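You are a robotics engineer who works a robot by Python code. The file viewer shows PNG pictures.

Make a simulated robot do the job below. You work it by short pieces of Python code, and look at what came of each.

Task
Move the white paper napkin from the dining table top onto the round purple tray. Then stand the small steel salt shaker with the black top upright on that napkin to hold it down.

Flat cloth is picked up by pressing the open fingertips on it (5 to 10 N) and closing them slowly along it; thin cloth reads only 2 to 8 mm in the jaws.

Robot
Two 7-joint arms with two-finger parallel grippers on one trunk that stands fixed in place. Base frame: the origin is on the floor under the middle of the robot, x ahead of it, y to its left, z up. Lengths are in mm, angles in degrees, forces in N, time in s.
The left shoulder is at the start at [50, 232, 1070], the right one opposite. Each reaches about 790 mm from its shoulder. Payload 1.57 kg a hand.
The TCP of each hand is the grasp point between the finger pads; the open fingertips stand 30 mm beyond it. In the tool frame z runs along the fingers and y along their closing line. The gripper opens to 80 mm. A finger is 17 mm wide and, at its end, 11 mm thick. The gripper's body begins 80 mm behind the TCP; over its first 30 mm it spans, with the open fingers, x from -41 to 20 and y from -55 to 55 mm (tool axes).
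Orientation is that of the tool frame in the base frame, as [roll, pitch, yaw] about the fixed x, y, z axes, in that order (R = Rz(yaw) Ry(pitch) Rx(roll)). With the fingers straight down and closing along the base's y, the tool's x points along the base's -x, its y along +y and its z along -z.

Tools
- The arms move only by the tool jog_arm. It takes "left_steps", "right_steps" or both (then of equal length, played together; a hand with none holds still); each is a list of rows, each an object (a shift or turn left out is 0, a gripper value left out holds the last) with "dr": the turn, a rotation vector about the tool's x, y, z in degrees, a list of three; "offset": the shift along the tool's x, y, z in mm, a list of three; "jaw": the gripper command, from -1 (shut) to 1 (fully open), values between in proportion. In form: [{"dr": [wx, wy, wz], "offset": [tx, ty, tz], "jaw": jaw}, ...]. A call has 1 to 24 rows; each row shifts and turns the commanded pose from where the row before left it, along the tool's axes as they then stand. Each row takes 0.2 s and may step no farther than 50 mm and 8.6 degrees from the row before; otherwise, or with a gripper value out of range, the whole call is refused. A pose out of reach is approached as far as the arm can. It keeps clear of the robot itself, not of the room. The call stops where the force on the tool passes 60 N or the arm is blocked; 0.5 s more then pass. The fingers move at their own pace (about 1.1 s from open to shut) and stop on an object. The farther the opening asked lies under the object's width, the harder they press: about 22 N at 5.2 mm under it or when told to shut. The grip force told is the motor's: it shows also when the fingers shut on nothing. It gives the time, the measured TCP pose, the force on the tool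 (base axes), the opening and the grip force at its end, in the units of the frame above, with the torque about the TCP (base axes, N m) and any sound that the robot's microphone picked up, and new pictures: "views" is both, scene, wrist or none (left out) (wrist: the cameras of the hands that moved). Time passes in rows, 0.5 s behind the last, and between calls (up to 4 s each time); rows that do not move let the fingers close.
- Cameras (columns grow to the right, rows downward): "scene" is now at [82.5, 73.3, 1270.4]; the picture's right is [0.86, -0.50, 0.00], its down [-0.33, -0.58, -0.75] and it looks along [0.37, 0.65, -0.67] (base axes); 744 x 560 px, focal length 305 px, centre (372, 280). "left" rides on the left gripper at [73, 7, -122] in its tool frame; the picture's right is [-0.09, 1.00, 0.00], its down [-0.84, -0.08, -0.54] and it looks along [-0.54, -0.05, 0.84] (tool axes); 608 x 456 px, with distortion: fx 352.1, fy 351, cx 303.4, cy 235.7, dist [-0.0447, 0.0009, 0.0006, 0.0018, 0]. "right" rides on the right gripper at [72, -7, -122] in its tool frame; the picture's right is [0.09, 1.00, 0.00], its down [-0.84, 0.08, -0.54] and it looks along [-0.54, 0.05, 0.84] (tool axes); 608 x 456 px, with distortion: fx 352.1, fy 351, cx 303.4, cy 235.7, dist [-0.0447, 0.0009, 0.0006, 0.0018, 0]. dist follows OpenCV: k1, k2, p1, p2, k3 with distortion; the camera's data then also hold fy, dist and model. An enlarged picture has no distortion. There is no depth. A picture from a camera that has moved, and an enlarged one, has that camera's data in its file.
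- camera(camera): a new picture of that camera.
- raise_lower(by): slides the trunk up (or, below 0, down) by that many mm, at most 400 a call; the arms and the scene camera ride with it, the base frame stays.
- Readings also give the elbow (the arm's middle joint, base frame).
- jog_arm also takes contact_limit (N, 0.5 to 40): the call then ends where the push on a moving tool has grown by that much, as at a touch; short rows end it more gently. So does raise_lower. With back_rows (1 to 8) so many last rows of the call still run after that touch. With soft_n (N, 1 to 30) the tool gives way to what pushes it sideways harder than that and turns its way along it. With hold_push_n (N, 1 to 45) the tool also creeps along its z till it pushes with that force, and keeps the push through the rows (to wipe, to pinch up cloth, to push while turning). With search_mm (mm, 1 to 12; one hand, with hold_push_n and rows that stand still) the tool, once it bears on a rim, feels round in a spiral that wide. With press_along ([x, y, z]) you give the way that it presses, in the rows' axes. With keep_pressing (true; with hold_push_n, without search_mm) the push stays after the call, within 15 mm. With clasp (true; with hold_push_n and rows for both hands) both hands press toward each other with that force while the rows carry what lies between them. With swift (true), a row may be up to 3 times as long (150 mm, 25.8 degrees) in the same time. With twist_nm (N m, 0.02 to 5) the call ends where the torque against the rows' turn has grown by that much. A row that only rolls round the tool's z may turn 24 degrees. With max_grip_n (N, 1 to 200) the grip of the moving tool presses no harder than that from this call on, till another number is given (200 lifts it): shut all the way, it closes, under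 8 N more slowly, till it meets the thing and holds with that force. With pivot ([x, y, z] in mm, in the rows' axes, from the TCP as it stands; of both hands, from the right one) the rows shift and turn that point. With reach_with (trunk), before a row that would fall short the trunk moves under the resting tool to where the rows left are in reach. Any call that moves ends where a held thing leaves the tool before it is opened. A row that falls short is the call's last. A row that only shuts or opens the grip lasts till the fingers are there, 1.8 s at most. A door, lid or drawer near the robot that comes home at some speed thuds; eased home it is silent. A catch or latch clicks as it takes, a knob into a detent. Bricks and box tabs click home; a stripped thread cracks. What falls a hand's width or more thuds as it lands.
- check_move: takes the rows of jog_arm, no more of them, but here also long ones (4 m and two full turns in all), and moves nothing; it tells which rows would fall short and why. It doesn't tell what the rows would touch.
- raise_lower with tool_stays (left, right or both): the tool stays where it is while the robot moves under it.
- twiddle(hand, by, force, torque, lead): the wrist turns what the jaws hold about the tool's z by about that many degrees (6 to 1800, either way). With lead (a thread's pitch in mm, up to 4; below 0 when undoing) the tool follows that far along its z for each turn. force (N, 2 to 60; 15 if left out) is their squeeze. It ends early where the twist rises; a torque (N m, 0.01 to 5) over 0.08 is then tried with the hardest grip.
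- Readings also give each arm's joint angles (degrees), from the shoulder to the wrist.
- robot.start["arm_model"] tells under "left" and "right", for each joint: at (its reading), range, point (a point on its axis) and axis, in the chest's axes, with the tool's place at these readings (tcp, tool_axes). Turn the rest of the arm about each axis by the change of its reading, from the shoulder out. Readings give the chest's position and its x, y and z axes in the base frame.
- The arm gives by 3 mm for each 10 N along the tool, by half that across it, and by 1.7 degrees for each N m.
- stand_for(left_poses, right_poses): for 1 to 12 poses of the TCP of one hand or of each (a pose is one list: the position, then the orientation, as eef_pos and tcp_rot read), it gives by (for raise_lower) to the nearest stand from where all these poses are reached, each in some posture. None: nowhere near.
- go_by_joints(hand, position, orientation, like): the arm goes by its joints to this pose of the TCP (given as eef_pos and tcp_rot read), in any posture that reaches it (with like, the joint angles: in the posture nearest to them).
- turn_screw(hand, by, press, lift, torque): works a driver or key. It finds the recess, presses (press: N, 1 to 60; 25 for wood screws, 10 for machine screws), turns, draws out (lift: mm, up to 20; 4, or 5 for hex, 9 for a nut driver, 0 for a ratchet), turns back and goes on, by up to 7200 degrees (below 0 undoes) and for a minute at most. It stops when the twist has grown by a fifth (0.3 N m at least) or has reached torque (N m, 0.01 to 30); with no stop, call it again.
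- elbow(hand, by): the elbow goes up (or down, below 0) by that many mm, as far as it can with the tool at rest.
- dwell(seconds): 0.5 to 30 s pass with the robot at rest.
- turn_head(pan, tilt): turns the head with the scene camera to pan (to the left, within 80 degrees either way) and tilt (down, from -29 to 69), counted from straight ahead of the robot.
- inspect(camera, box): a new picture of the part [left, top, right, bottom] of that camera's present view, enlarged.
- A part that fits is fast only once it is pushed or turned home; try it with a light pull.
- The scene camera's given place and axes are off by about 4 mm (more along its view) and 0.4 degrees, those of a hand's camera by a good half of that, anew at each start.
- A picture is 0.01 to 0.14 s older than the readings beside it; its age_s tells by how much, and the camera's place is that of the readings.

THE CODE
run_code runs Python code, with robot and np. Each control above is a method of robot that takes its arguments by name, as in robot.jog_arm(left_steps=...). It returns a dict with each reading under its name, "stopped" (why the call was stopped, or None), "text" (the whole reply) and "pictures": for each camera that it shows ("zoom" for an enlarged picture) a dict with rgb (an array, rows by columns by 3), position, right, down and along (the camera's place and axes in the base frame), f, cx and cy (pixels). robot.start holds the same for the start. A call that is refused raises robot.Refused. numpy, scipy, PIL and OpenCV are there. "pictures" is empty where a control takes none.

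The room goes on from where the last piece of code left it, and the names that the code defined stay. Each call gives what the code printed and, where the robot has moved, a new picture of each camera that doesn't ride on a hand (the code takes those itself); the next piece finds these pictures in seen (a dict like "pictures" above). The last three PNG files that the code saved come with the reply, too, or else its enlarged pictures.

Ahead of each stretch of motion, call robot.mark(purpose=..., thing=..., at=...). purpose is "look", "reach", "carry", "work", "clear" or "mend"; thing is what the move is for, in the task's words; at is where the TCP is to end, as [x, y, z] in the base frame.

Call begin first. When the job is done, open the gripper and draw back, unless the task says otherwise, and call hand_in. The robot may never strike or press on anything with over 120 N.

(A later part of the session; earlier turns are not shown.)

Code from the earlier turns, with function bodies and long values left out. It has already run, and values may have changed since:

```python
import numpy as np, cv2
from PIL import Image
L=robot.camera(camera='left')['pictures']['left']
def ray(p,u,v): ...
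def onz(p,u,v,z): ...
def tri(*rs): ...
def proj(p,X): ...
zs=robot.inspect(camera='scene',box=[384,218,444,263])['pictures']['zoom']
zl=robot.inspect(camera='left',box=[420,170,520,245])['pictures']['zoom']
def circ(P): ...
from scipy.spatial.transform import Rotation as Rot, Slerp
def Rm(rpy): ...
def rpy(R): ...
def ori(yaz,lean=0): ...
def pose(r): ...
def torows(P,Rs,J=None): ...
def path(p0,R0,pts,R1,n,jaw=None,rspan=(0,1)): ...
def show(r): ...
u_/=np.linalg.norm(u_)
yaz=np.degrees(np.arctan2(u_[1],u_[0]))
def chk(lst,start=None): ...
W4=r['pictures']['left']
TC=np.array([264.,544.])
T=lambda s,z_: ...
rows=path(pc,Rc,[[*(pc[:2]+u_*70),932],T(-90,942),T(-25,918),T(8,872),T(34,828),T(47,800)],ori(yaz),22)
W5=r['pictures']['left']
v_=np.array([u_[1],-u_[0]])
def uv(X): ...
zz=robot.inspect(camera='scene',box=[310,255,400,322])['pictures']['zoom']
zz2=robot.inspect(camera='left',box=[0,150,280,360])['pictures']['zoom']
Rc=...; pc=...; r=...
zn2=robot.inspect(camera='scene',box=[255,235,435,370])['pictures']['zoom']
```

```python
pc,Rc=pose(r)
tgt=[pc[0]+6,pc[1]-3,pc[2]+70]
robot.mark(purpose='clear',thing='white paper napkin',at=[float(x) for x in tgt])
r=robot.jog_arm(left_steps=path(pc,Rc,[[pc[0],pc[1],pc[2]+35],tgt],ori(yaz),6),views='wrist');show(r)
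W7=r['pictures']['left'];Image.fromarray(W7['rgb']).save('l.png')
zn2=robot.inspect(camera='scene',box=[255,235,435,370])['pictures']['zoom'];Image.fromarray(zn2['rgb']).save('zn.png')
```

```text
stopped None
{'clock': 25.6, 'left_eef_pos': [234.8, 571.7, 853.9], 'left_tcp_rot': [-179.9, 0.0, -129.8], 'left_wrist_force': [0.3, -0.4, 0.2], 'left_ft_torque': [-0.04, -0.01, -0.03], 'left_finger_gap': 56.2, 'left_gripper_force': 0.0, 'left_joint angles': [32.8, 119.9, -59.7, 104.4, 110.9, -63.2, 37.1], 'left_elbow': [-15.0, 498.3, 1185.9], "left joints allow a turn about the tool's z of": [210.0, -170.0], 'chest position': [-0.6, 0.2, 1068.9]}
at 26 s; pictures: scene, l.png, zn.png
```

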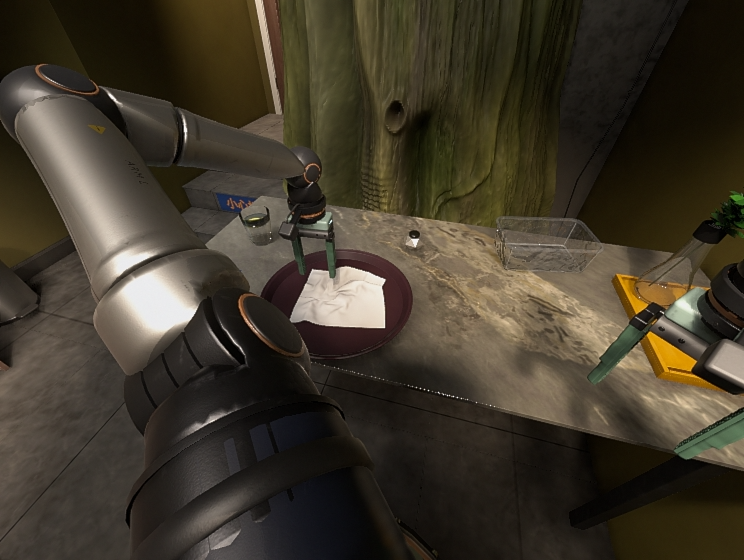

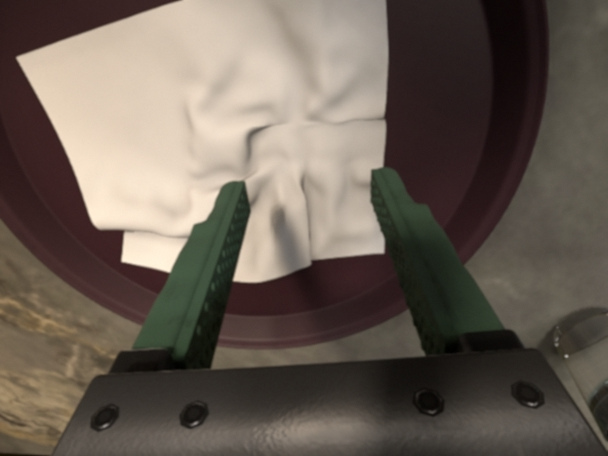

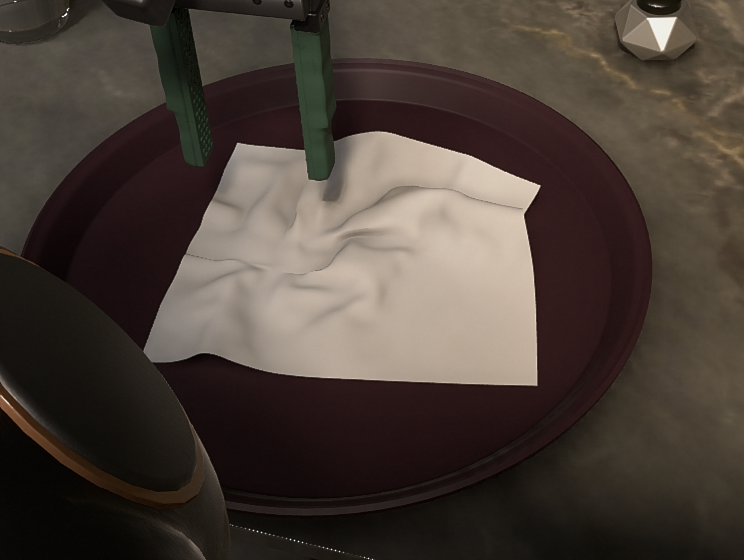

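```python
def top(pic,z_,half=190,sc=2):
    g=np.arange(-half*sc,half*sc)/sc
    U,V=np.meshgrid(-g,-g)
    X=np.stack([TC[0]+U*u_[0]+V*v_[0],TC[1]+U*u_[1]+V*v_[1],np.full(U.shape,z_)],-1)-pic['position']
    a=X@pic['along'];x=X@pic['right']/a;y=X@pic['down']/a
    if pic.get('dist') is not None:
        k1,k2,p1,p2,k3=pic['dist'];rr=x*x+y*y;s=1+k1*rr+k2*rr*rr
        x,y=x*s+2*p1*x*y+p2*(rr+2*x*x),y*s+p1*(rr+2*y*y)+2*p2*x*y
    return cv2.remap(pic['rgb'],(pic['cx']+pic['f']*x).astype('f4'),(pic['cy']+pic.get('fy',pic['f'])*y).astype('f4'),cv2.INTER_LINEAR)
t1=top(zn2,758);m=t1[...,1]>95;m&=t1[...,0]>t1[...,1];m[:150]=0;m[:,:120]=0;m[:,680:]=0;m[600:]=0
print(m.sum()/4/(212*200))
Image.fromarray(t1).save('t1.png');Image.fromarray(top(W7,756)).save('t2.png')
print('C',tri(ray(zn2,537,385),ray(W7,16,58)),'B',tri(ray(zn2,540,185),ray(W7,121,261)),'pleat',tri(ray(zn2,523,208),ray(W7,97,228)),'A',tri(ray(zn2,237,143),ray(W7,385,253)))
zz=robot.inspect(camera='scene',box=[285,255,395,337])['pictures']['zoom'];Image.fromarray(zz['rgb']).save('zn.png')
```

```text
0.8243219339622642
C (array([312.9, 417.8, 762.8]), [1.6, 1.6]) B (array([387.8, 535.1, 775. ]), [2.4, 2.4]) pleat (array([359.9, 509.5, 790. ]), [2.3, 2.3]) A (array([248.4, 665.3, 772.8]), [2.6, 2.6])
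at 26 s; pictures: t1.png, t2.png, zn.png
```

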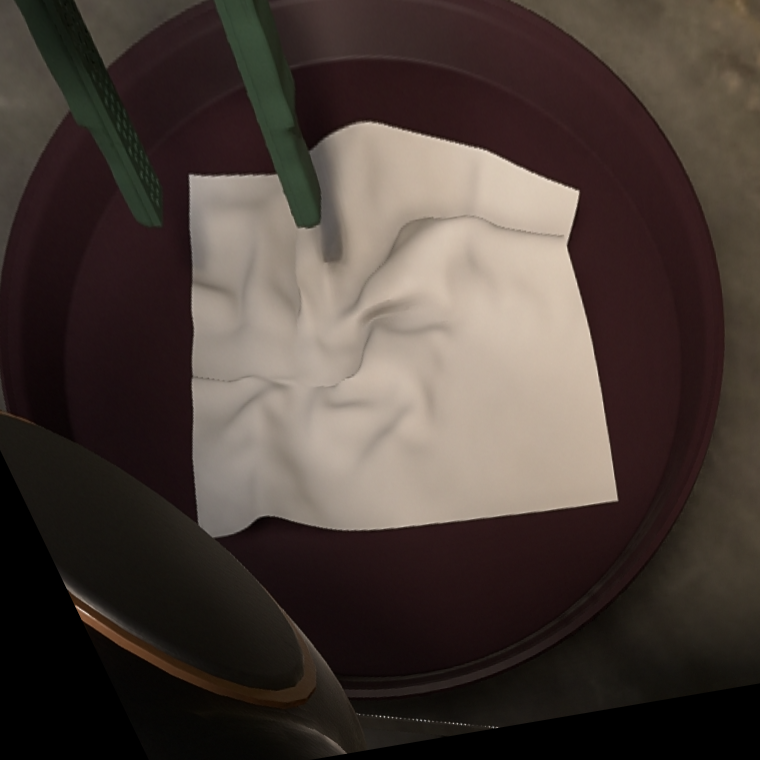

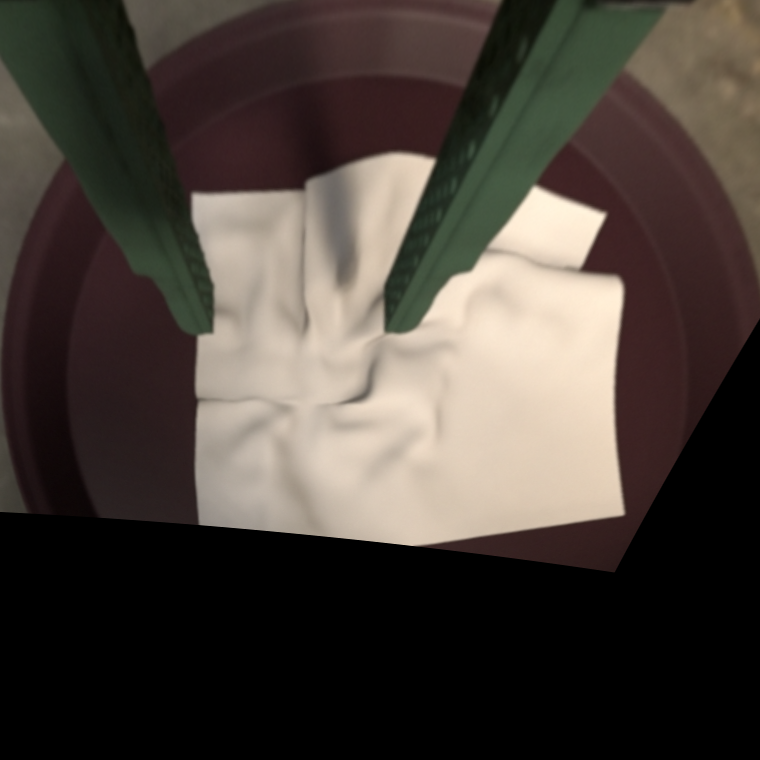

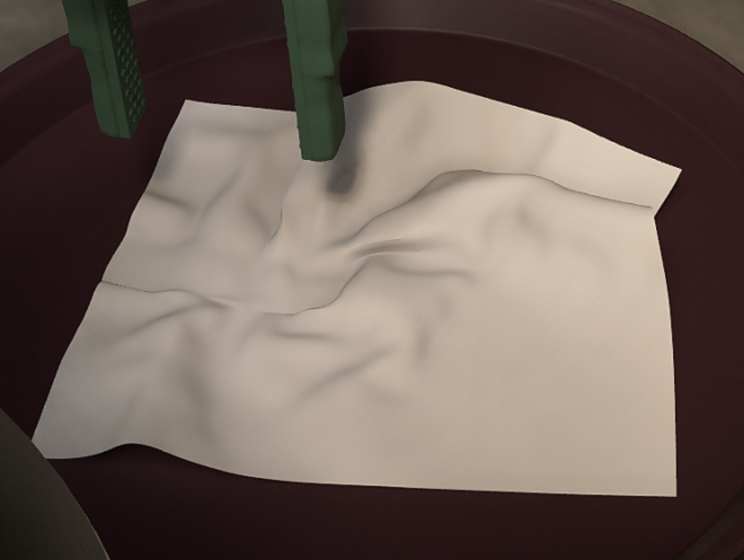

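```python
Rg=ori(154,28)
sh=np.array([544.,637.,772.])
g=sh-Rg[:,2]*17.5
pre=g-Rg[:,2]*65
pc,Rc=pose(r)
rows=path(pc,Rc,[[(pc[0]+pre[0])/2,578,878],pre],Rg,13,jaw=(0.4,1))
print(g,pre,max(np.linalg.norm(q['offset']) for q in rows),robot.check_move(left_steps=rows+[{'offset':[0,0,65]}])['text'])
robot.mark(purpose='reach',thing='small steel salt shaker',at=[float(x) for x in g])
r=robot.jog_arm(left_steps=rows,views='wrist');show(r)
W8=r['pictures']['left'];Image.fromarray(W8['rgb']).save('l.png')
c=proj(W8,sh+[0,0,5]);print(c)
z8=robot.inspect(camera='left',box=[int(c[0]-80),int(c[1]-60),int(c[0]+80),int(c[1]+60)])['pictures']['zoom'];Image.fromarray(z8['rgb']).save('z8.png')
```

```text
[540.39845122 629.6157307  787.45158288] [527.02127004 602.18844474 844.84317641] 32.76653519980408 every row is in reach
stopped None
{'clock': 28.8, 'left_eef_pos': [525.9, 604.2, 845.5], 'left_tcp_rot': [179.8, 27.9, -116.0], 'left_wrist_force': [0.9, -0.4, -0.9], 'left_ft_torque': [-0.01, 0.03, 0.03], 'left_finger_gap': 79.8, 'left_gripper_force': 0.0, 'left_joint angles': [54.2, 53.7, -31.2, 61.2, 34.6, -87.4, 54.7], 'left_elbow': [207.7, 463.0, 975.9], "left joints allow a turn about the tool's z of": [230.0, -160.0], 'chest position': [-0.6, 0.2, 1068.9]}
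[302.66341583 157.68403665]
at 29 s; pictures: scene, l.png, z8.png
```

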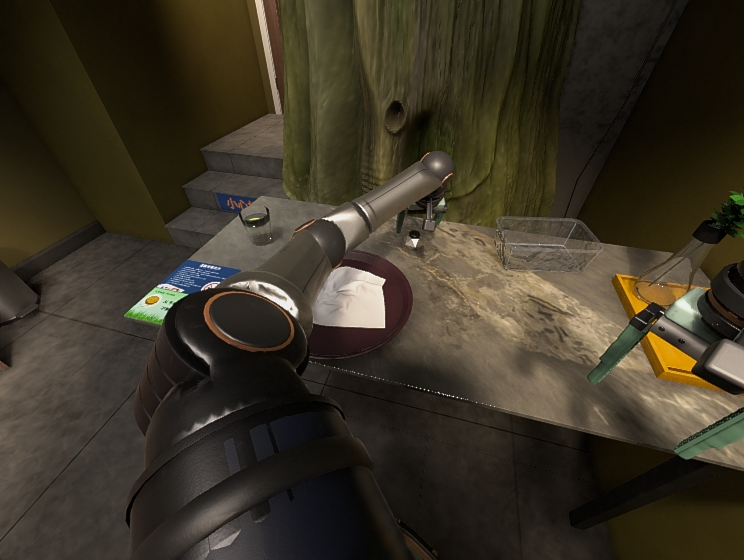

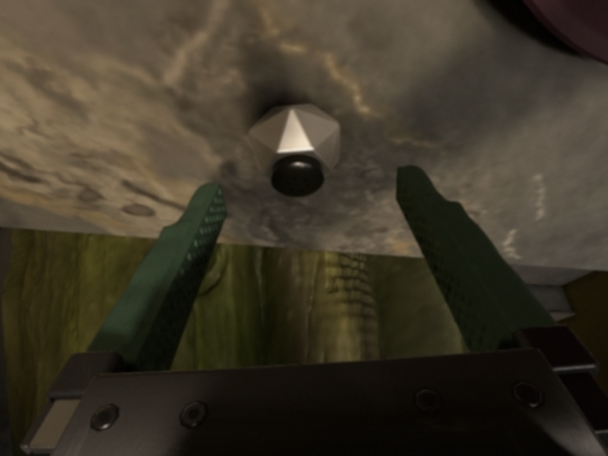

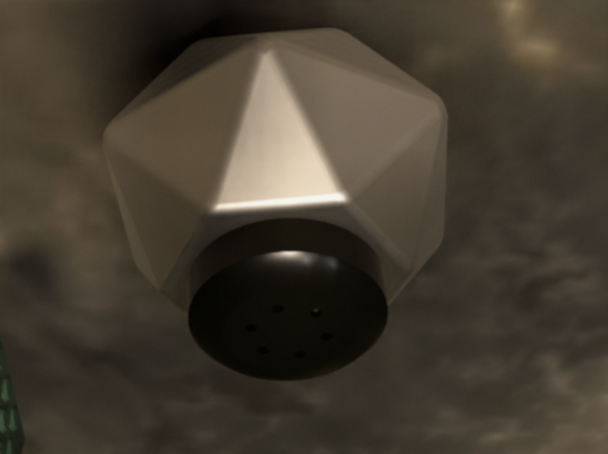

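```python
from scipy.optimize import least_squares
def model(q,z0=750):
    x,y,a,Re,ze,rb,rt,ztp,zc=q
    f=lambda R,d,h:np.array([x+R*np.cos(np.radians(a+d)),y+R*np.sin(np.radians(a+d)),z0+h])
    return [f(rb,30,0),f(rb,-30,0),f(Re,60,ze),f(Re,0,ze),f(Re,-60,ze),f(Re,-120,ze),f(rt,30,ztp),f(rt,-30,ztp),f(0,0,zc)]
o8=[(197,40),(340,28),(103,138),(266,45),(446,103),(445,242),(215,208),(347,198),(288,331)]
os_=[(425,390),(331,392),(493,328),(389,365),(268,332),(246,265),(432,265),(343,267),(382,185)]
for pic,ob in((z8,o8),(zs,os_)):
    s=least_squares(lambda q:np.concatenate([proj(pic,X)-o for X,o in zip(model(q),ob)]),[544,637,244,28,22,20,20,42,52])
    print(s.x.round(1),np.abs(s.fun).max())
print(tri(ray(z8,288,331),ray(zs,382,185)),tri(ray(z8,446,103),ray(zl,262,138)),tri(ray(z8,445,242),ray(zl,376,180)))
```

```text
[548.7 638.6 243.7  30.9  14.9  22.7  19.5  33.   43.6] 3.8151558690249203
[555.8 648.2 243.6  30.1  14.1  22.3  20.1  33.5  44. ] 4.1449706142243485
(array([540.7, 626.6, 807.9]), [2.9, 2.9]) (array([518.6, 635.8, 766.1]), [1.2, 1.2]) (array([531.9, 663.6, 766.4]), [0.8, 0.8])
at 29 s; pictures: none, as the robot has not moved
```

```python
sh=np.array([551.,637.7,765.])
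g=sh-Rg[:,2]*22.8
pc,Rc=pose(r)
rows=path(pc,Rc,[g-Rg[:,2]*30,g],Rg,8)
print(g,robot.check_move(left_steps=rows)['text'])
robot.mark(purpose='reach',thing='small steel salt shaker',at=[float(x) for x in g])
r=robot.jog_arm(left_steps=rows,views='wrist');show(r)
W9=r['pictures']['left'];Image.fromarray(W9['rgb']).save('l.png')
z9=robot.inspect(camera='left',box=[190,90,430,270])['pictures']['zoom'];Image.fromarray(z9['rgb']).save('z8.png')
```

```text
[546.30769645 628.079352   785.13120512] every row is in reach
stopped None
{'clock': 30.7, 'left_eef_pos': [547.1, 627.8, 784.3], 'left_tcp_rot': [-179.7, 28.2, -115.9], 'left_wrist_force': [-0.3, 0.1, 0.2], 'left_ft_torque': [0.01, 0.02, 0.0], 'left_finger_gap': 79.8, 'left_gripper_force': 0.1, 'left_joint angles': [56.7, 46.8, -32.7, 42.0, 31.2, -73.5, 49.5], 'left_elbow': [232.9, 438.3, 970.8], "left joints allow a turn about the tool's z of": [230.0, -130.0], 'chest position': [-0.6, 0.2, 1068.9]}
at 31 s; pictures: scene, l.png, z8.png
```

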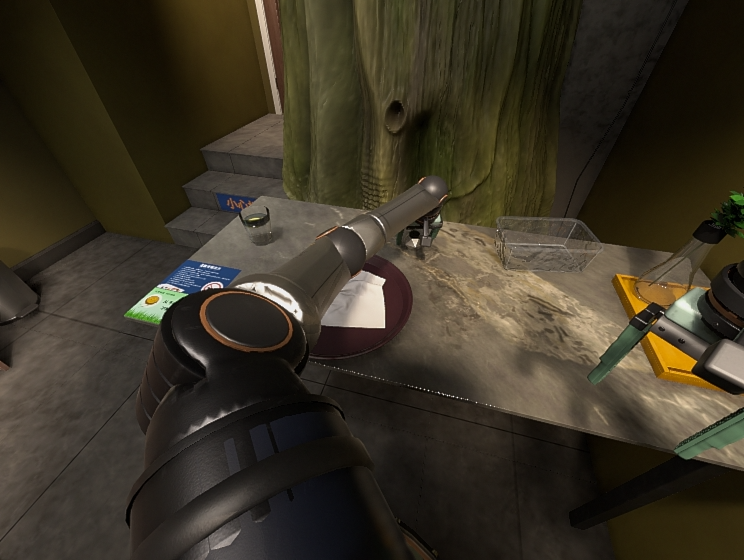

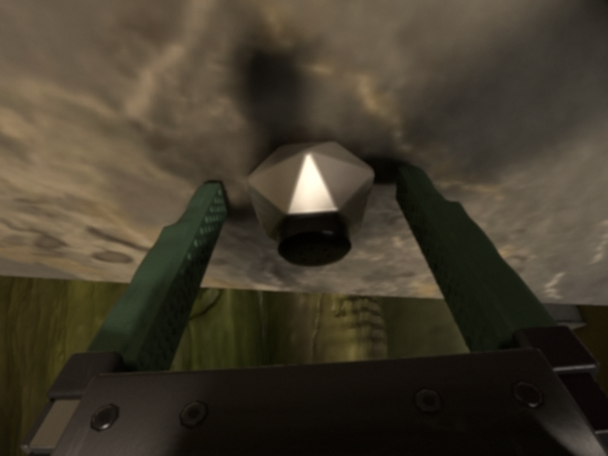

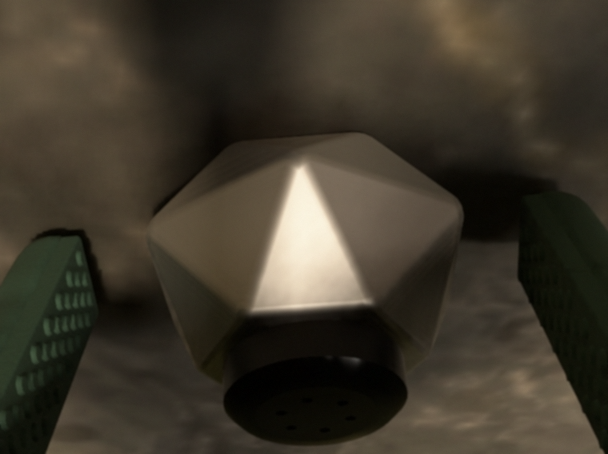

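```python
r=robot.jog_arm(left_steps=[{'jaw':-1}],max_grip_n=14,views='wrist');show(r)
W10=r['pictures']['left'];Image.fromarray(W10['rgb']).save('l.png')
z10=robot.inspect(camera='left',box=[190,90,430,270])['pictures']['zoom'];Image.fromarray(z10['rgb']).save('z8.png')
pg,Rgg=pose(r)
off=pg-np.array([551,637.7,750.])
spot=TC+u_*(-42)+v_*(-20);print(spot)
put=np.array([*spot,755.])+off
rows=path(pg,Rgg,[pg+[-6,-4,45],pg+[-70,-35,88],put+[50,25,85],put+[3,1,48],put+[0,0,18]],Rgg,18)
print(put,max(np.linalg.norm(q['offset']) for q in rows),robot.check_move(left_steps=rows)['text'])
```

```text
stopped None
{'clock': 32.3, 'left_eef_pos': [547.3, 627.8, 784.0], 'left_tcp_rot': [-179.7, 28.2, -115.9], 'left_wrist_force': [-0.2, 0.9, -0.2], 'left_mean force': [-0.02, -0.08, -0.04], 'left_ft_torque': [0.0, 0.0, 0.03], 'left_finger_gap': 51.0, 'left_gripper_force': 13.2, 'left_joint angles': [56.6, 46.8, -32.7, 42.0, 31.2, -73.4, 49.6], 'left_elbow': [235.4, 439.8, 966.6], "left joints allow a turn about the tool's z of": [230.0, -130.0], 'chest position': [-0.6, 0.2, 1068.9]}
[283.46672429 501.75018763]
[279.76672429 491.85018763 789.        ] 32.866857181665544 every row is in reach
at 32 s; pictures: scene, l.png, z8.png
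```

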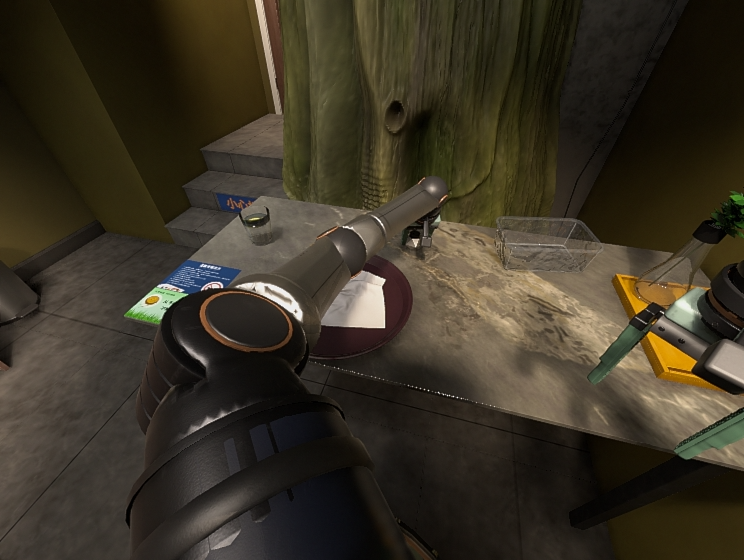

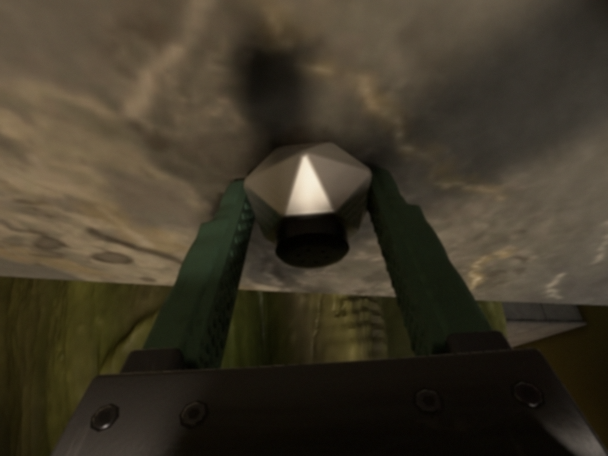

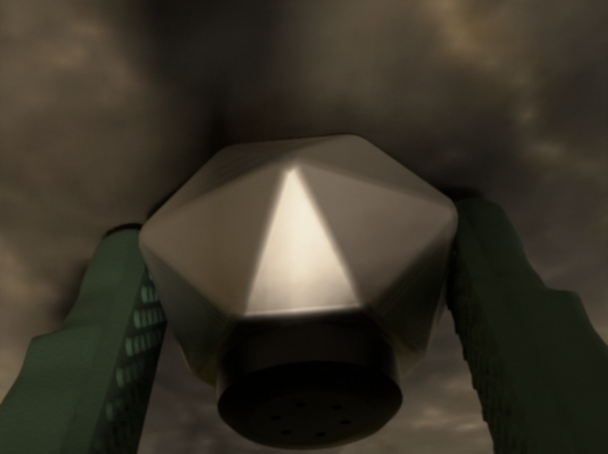

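```python
robot.mark(purpose='carry',thing='small steel salt shaker',at=[float(x) for x in put])
r=robot.jog_arm(left_steps=rows,views='wrist');show(r)
W11=r['pictures']['left'];Image.fromarray(W11['rgb']).save('l.png')
z11=robot.inspect(camera='left',box=[190,90,430,270])['pictures']['zoom'];Image.fromarray(z11['rgb']).save('z8.png')
zn3=robot.inspect(camera='scene',box=[255,235,435,370])['pictures']['zoom'];Image.fromarray(zn3['rgb']).save('zn.png')
```

```text
stopped None
{'clock': 36.3, 'left_eef_pos': [278.8, 491.3, 806.7], 'left_tcp_rot': [-179.7, 28.2, -115.9], 'left_wrist_force': [0.0, -0.6, -1.5], 'left_ft_torque': [0.02, -0.02, 0.0], 'left_finger_gap': 51.0, 'left_gripper_force': 12.5, 'left_joint angles': [19.0, 111.4, -51.1, 134.2, 51.7, -62.0, 114.7], 'left_elbow': [31.9, 512.7, 1160.9], "left joints allow a turn about the tool's z of": [330.0, -60.0], 'chest position': [-0.6, 0.3, 1069.0]}
at 36 s; pictures: scene, l.png, z8.png, zn.png
```

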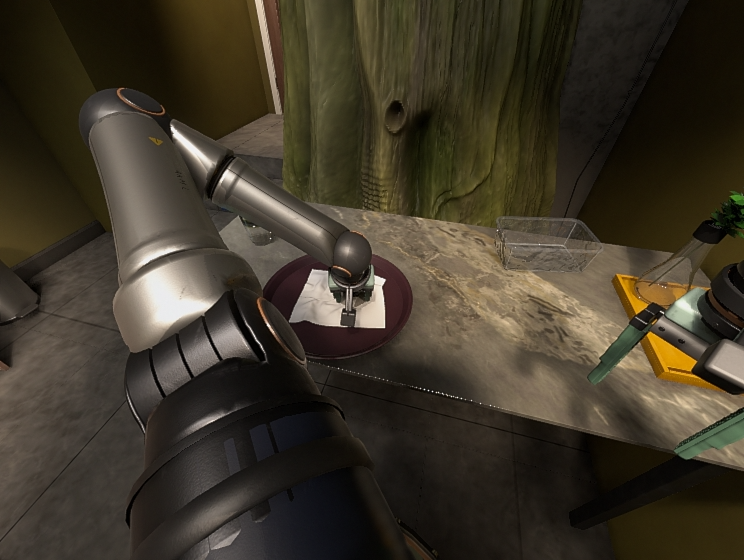

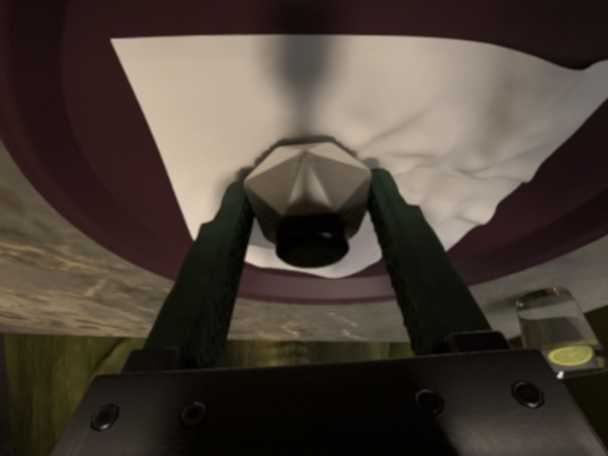

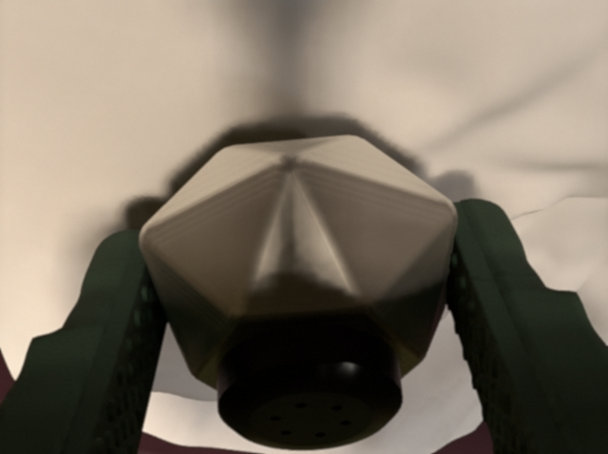

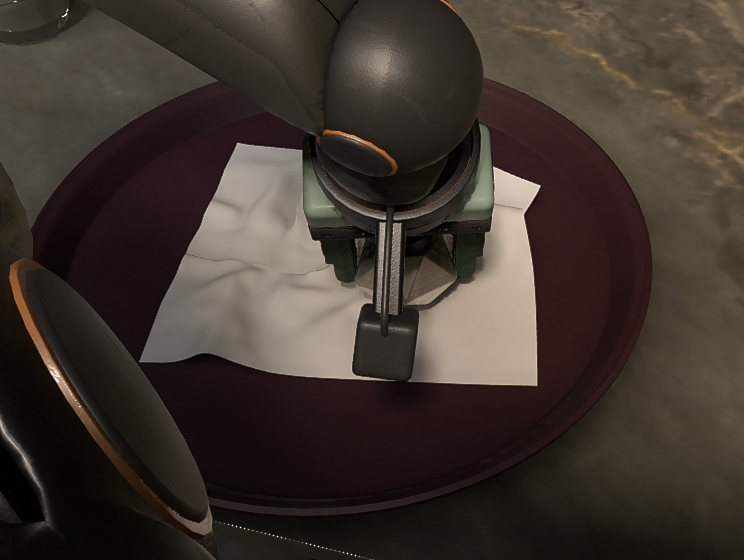

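```python
pc,Rc=pose(r)
dn=Rc.T@np.array([0,0,-1.])
r=robot.jog_arm(left_steps=[{'offset':(dn*3.5).tolist()}]*3+[{'offset':(dn*1.5).tolist()}]*9,contact_limit=3,views='wrist');show(r)
W12=r['pictures']['left'];Image.fromarray(W12['rgb']).save('l.png')
z12=robot.inspect(camera='left',box=[190,90,430,270])['pictures']['zoom'];Image.fromarray(z12['rgb']).save('z8.png')
zn3=robot.inspect(camera='scene',box=[255,235,435,370])['pictures']['zoom'];Image.fromarray(zn3['rgb']).save('zn.png')
```

```text
stopped stopped in row 12 (left hand): the force on the tool changed by as much as was asked; the commanded pose now lies on the row's line, as far along as the tool got
{'clock': 39.1, 'left_eef_pos': [279.8, 490.6, 787.6], 'left_tcp_rot': [-179.7, 28.2, -115.9], 'left_wrist_force': [0.1, 0.0, 0.4], 'left_ft_torque': [0.0, 0.01, -0.02], 'left_finger_gap': 51.0, 'left_gripper_force': 11.7, 'left_joint angles': [17.6, 108.1, -52.7, 132.7, 47.5, -62.1, 116.7], 'left_elbow': [40.7, 515.2, 1142.2], "left joints allow a turn about the tool's z of": [340.0, -60.0], 'chest position': [-0.6, 0.2, 1069.0]}
at 39 s; pictures: scene, l.png, z8.png, zn.png
```

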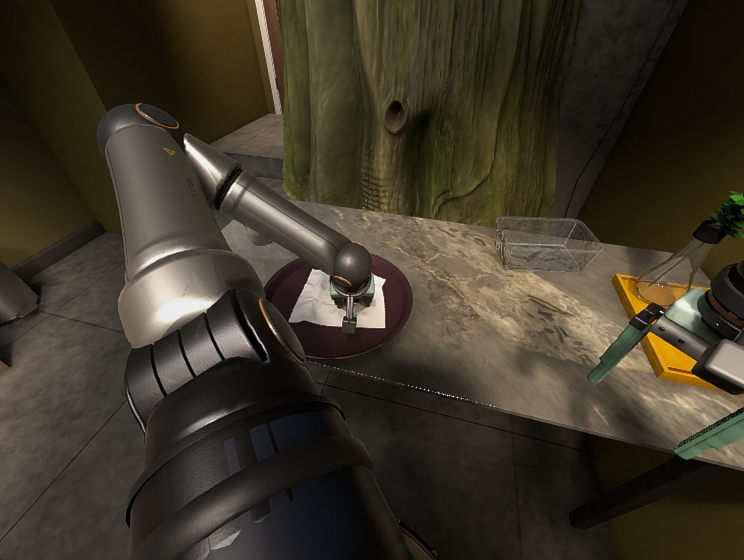

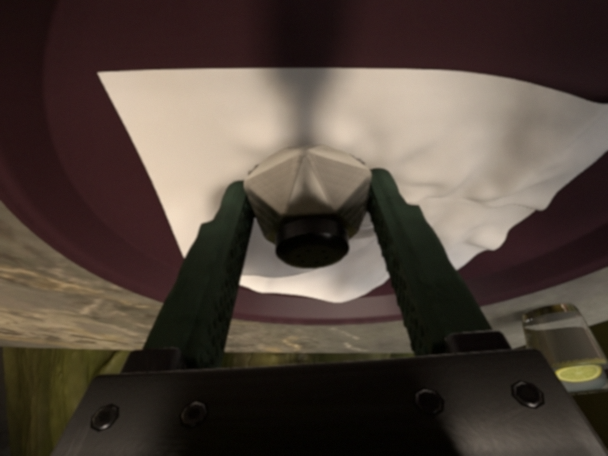

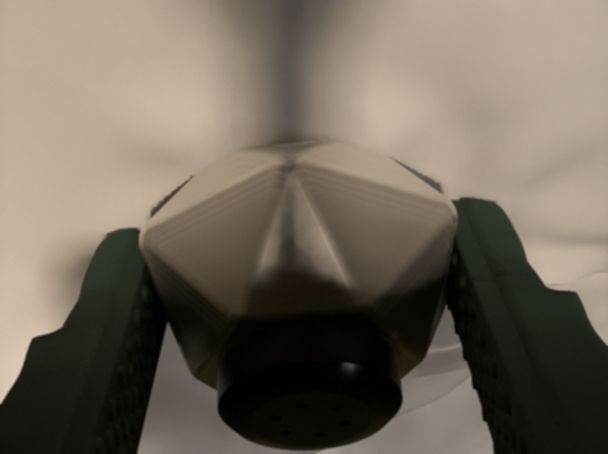

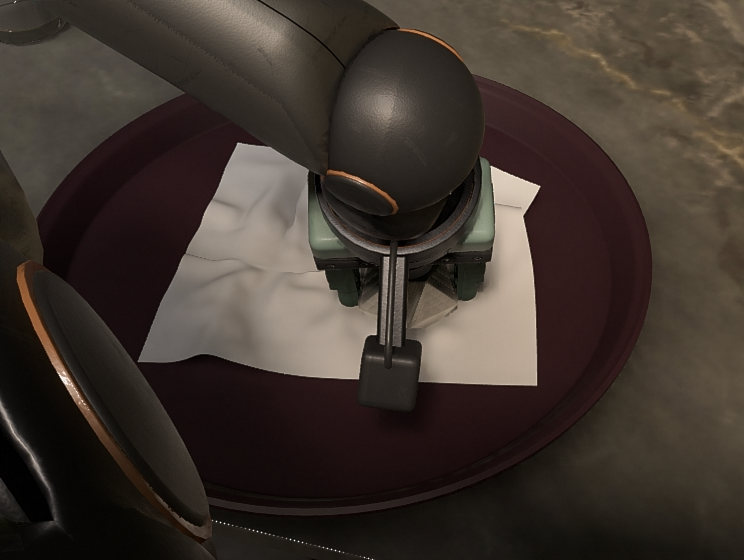

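```python
pc,Rc=pose(r)
end=pc+[55,10,175]
mv=path(pc,Rc,[pc+[0,0,60],end],ori(154,15),10)
for q in mv:q['jaw']=0.85
rows=[{'jaw':0.4},{'jaw':0.6},{'jaw':0.85},{'jaw':0.85},{'jaw':0.85}]+mv
t=robot.check_move(left_steps=rows)['text'];print(t)
if t.startswith('every row'):
    robot.mark(purpose='clear',thing='small steel salt shaker',at=[float(x) for x in end])
    r=robot.jog_arm(left_steps=rows,views='wrist');show(r);print(r['text'][-300:])
    W13=r['pictures']['left'];Image.fromarray(W13['rgb']).save('l.png')
    zn4=robot.inspect(camera='scene',box=[255,235,435,370])['pictures']['zoom'];Image.fromarray(zn4['rgb']).save('zn.png')
    c=proj(W13,[*spot,775])
    z13=robot.inspect(camera='left',box=[int(c[0]-60),max(0,int(c[1]-45)),int(c[0]+60),int(c[1]+45)])['pictures']['zoom'];Image.fromarray(z13['rgb']).save('z8.png')
```

```text
every row is in reach
stopped None
{'clock': 43.2, 'left_eef_pos': [333.6, 501.2, 963.5], 'left_tcp_rot': [179.8, 15.0, -116.0], 'left_wrist_force': [0.1, -0.3, 0.3], 'left_ft_torque': [-0.01, -0.01, 0.0], 'left_finger_gap': 73.6, 'left_gripper_force': 0.0, 'left_joint angles': [18.0, 115.7, -17.0, 112.8, 98.9, -80.3, 79.6], 'left_elbow': [30.5, 501.6, 1194.1], "left joints allow a turn about the tool's z of": [250.0, -100.0], 'chest position': [-0.6, 0.2, 1069.0]}
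.4, 106.6, -99.2]
right_elbow: [342.2, -208.9, 1098.0]
left joints allow a turn about the tool's z of: [250.0, -100.0]
trunk travel left (down, up): [-238.0, 205.0]
chest position: [-0.6, 0.2, 1069.0]
chest axes: [[1.0, 0.0, 0.0001], [0.0, 1.0, 0.0], [-0.0001, 0.0, 1.0]]
head pan, tilt: [59.9, 41.8]
at 43 s; pictures: scene, l.png, zn.png, z8.png
```

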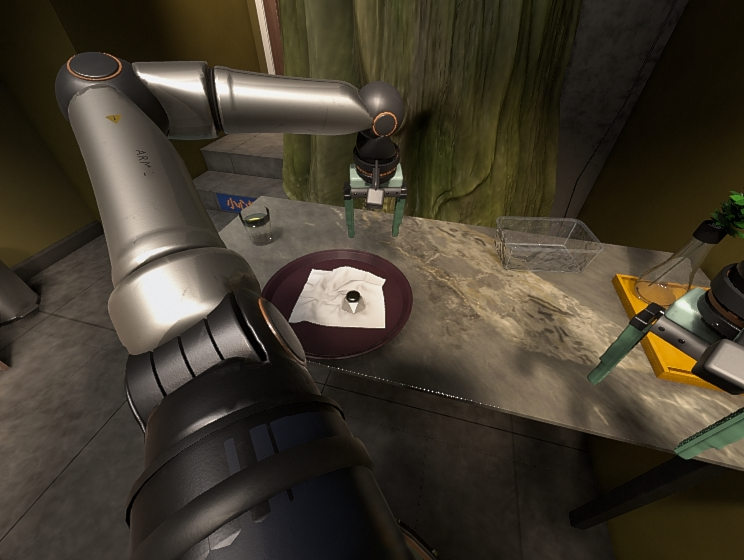

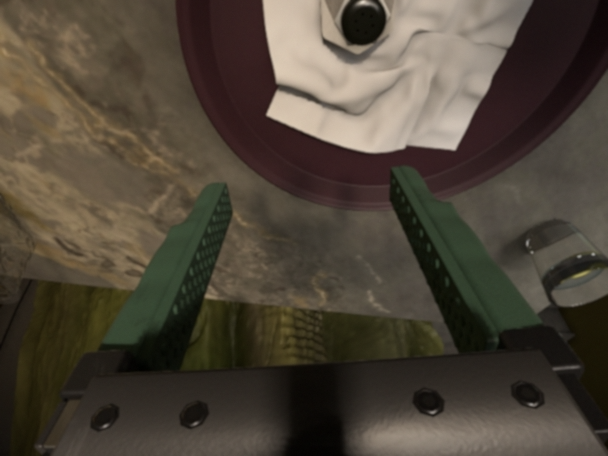

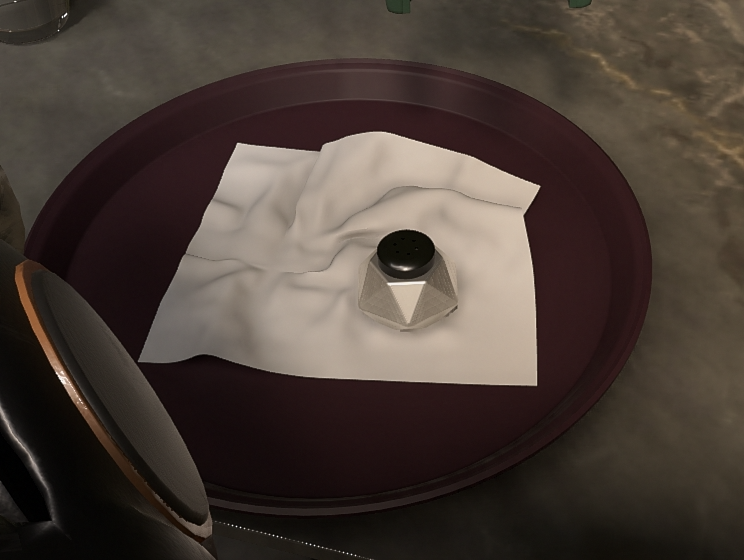

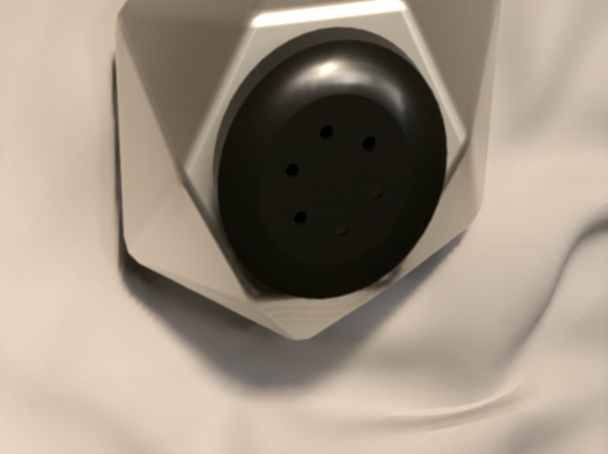

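```python
def pts(q):
    x,y,zb,a,rx,ry=q;Rr=Rot.from_rotvec(np.radians([rx,ry,0])).as_matrix()
    f=lambda R,d,h:np.array([x,y,zb])+Rr@[R*np.cos(np.radians(a+d)),R*np.sin(np.radians(a+d)),h]
    return [f(30.9,60,14.9),f(30.9,120,14.9),f(30.9,180,14.9),f(30.9,-120,14.9),f(19.5,30,33),f(19.5,-30,33),f(19.5,90,33),f(19.5,-90,33),f(0,0,43.6)]
ob=[(117,16),(127,252),(299,340),(477,219),(252,20),(405,3),(182,176),(470,142),(335,181)]
s=least_squares(lambda q:np.concatenate([proj(z13,X)-o for X,o in zip(pts(q),ob)]),[*spot,755,244,0,0]);print(s.x.round(1),np.abs(s.fun).max())
```

```text
[ 2.820e+02  5.002e+02  7.560e+02  2.438e+02 -4.000e-01 -5.000e-01] 4.636942359429497
at 43 s; pictures: none, as the robot has not moved
```

Request:
hand_in()

```text
Handed in.
```

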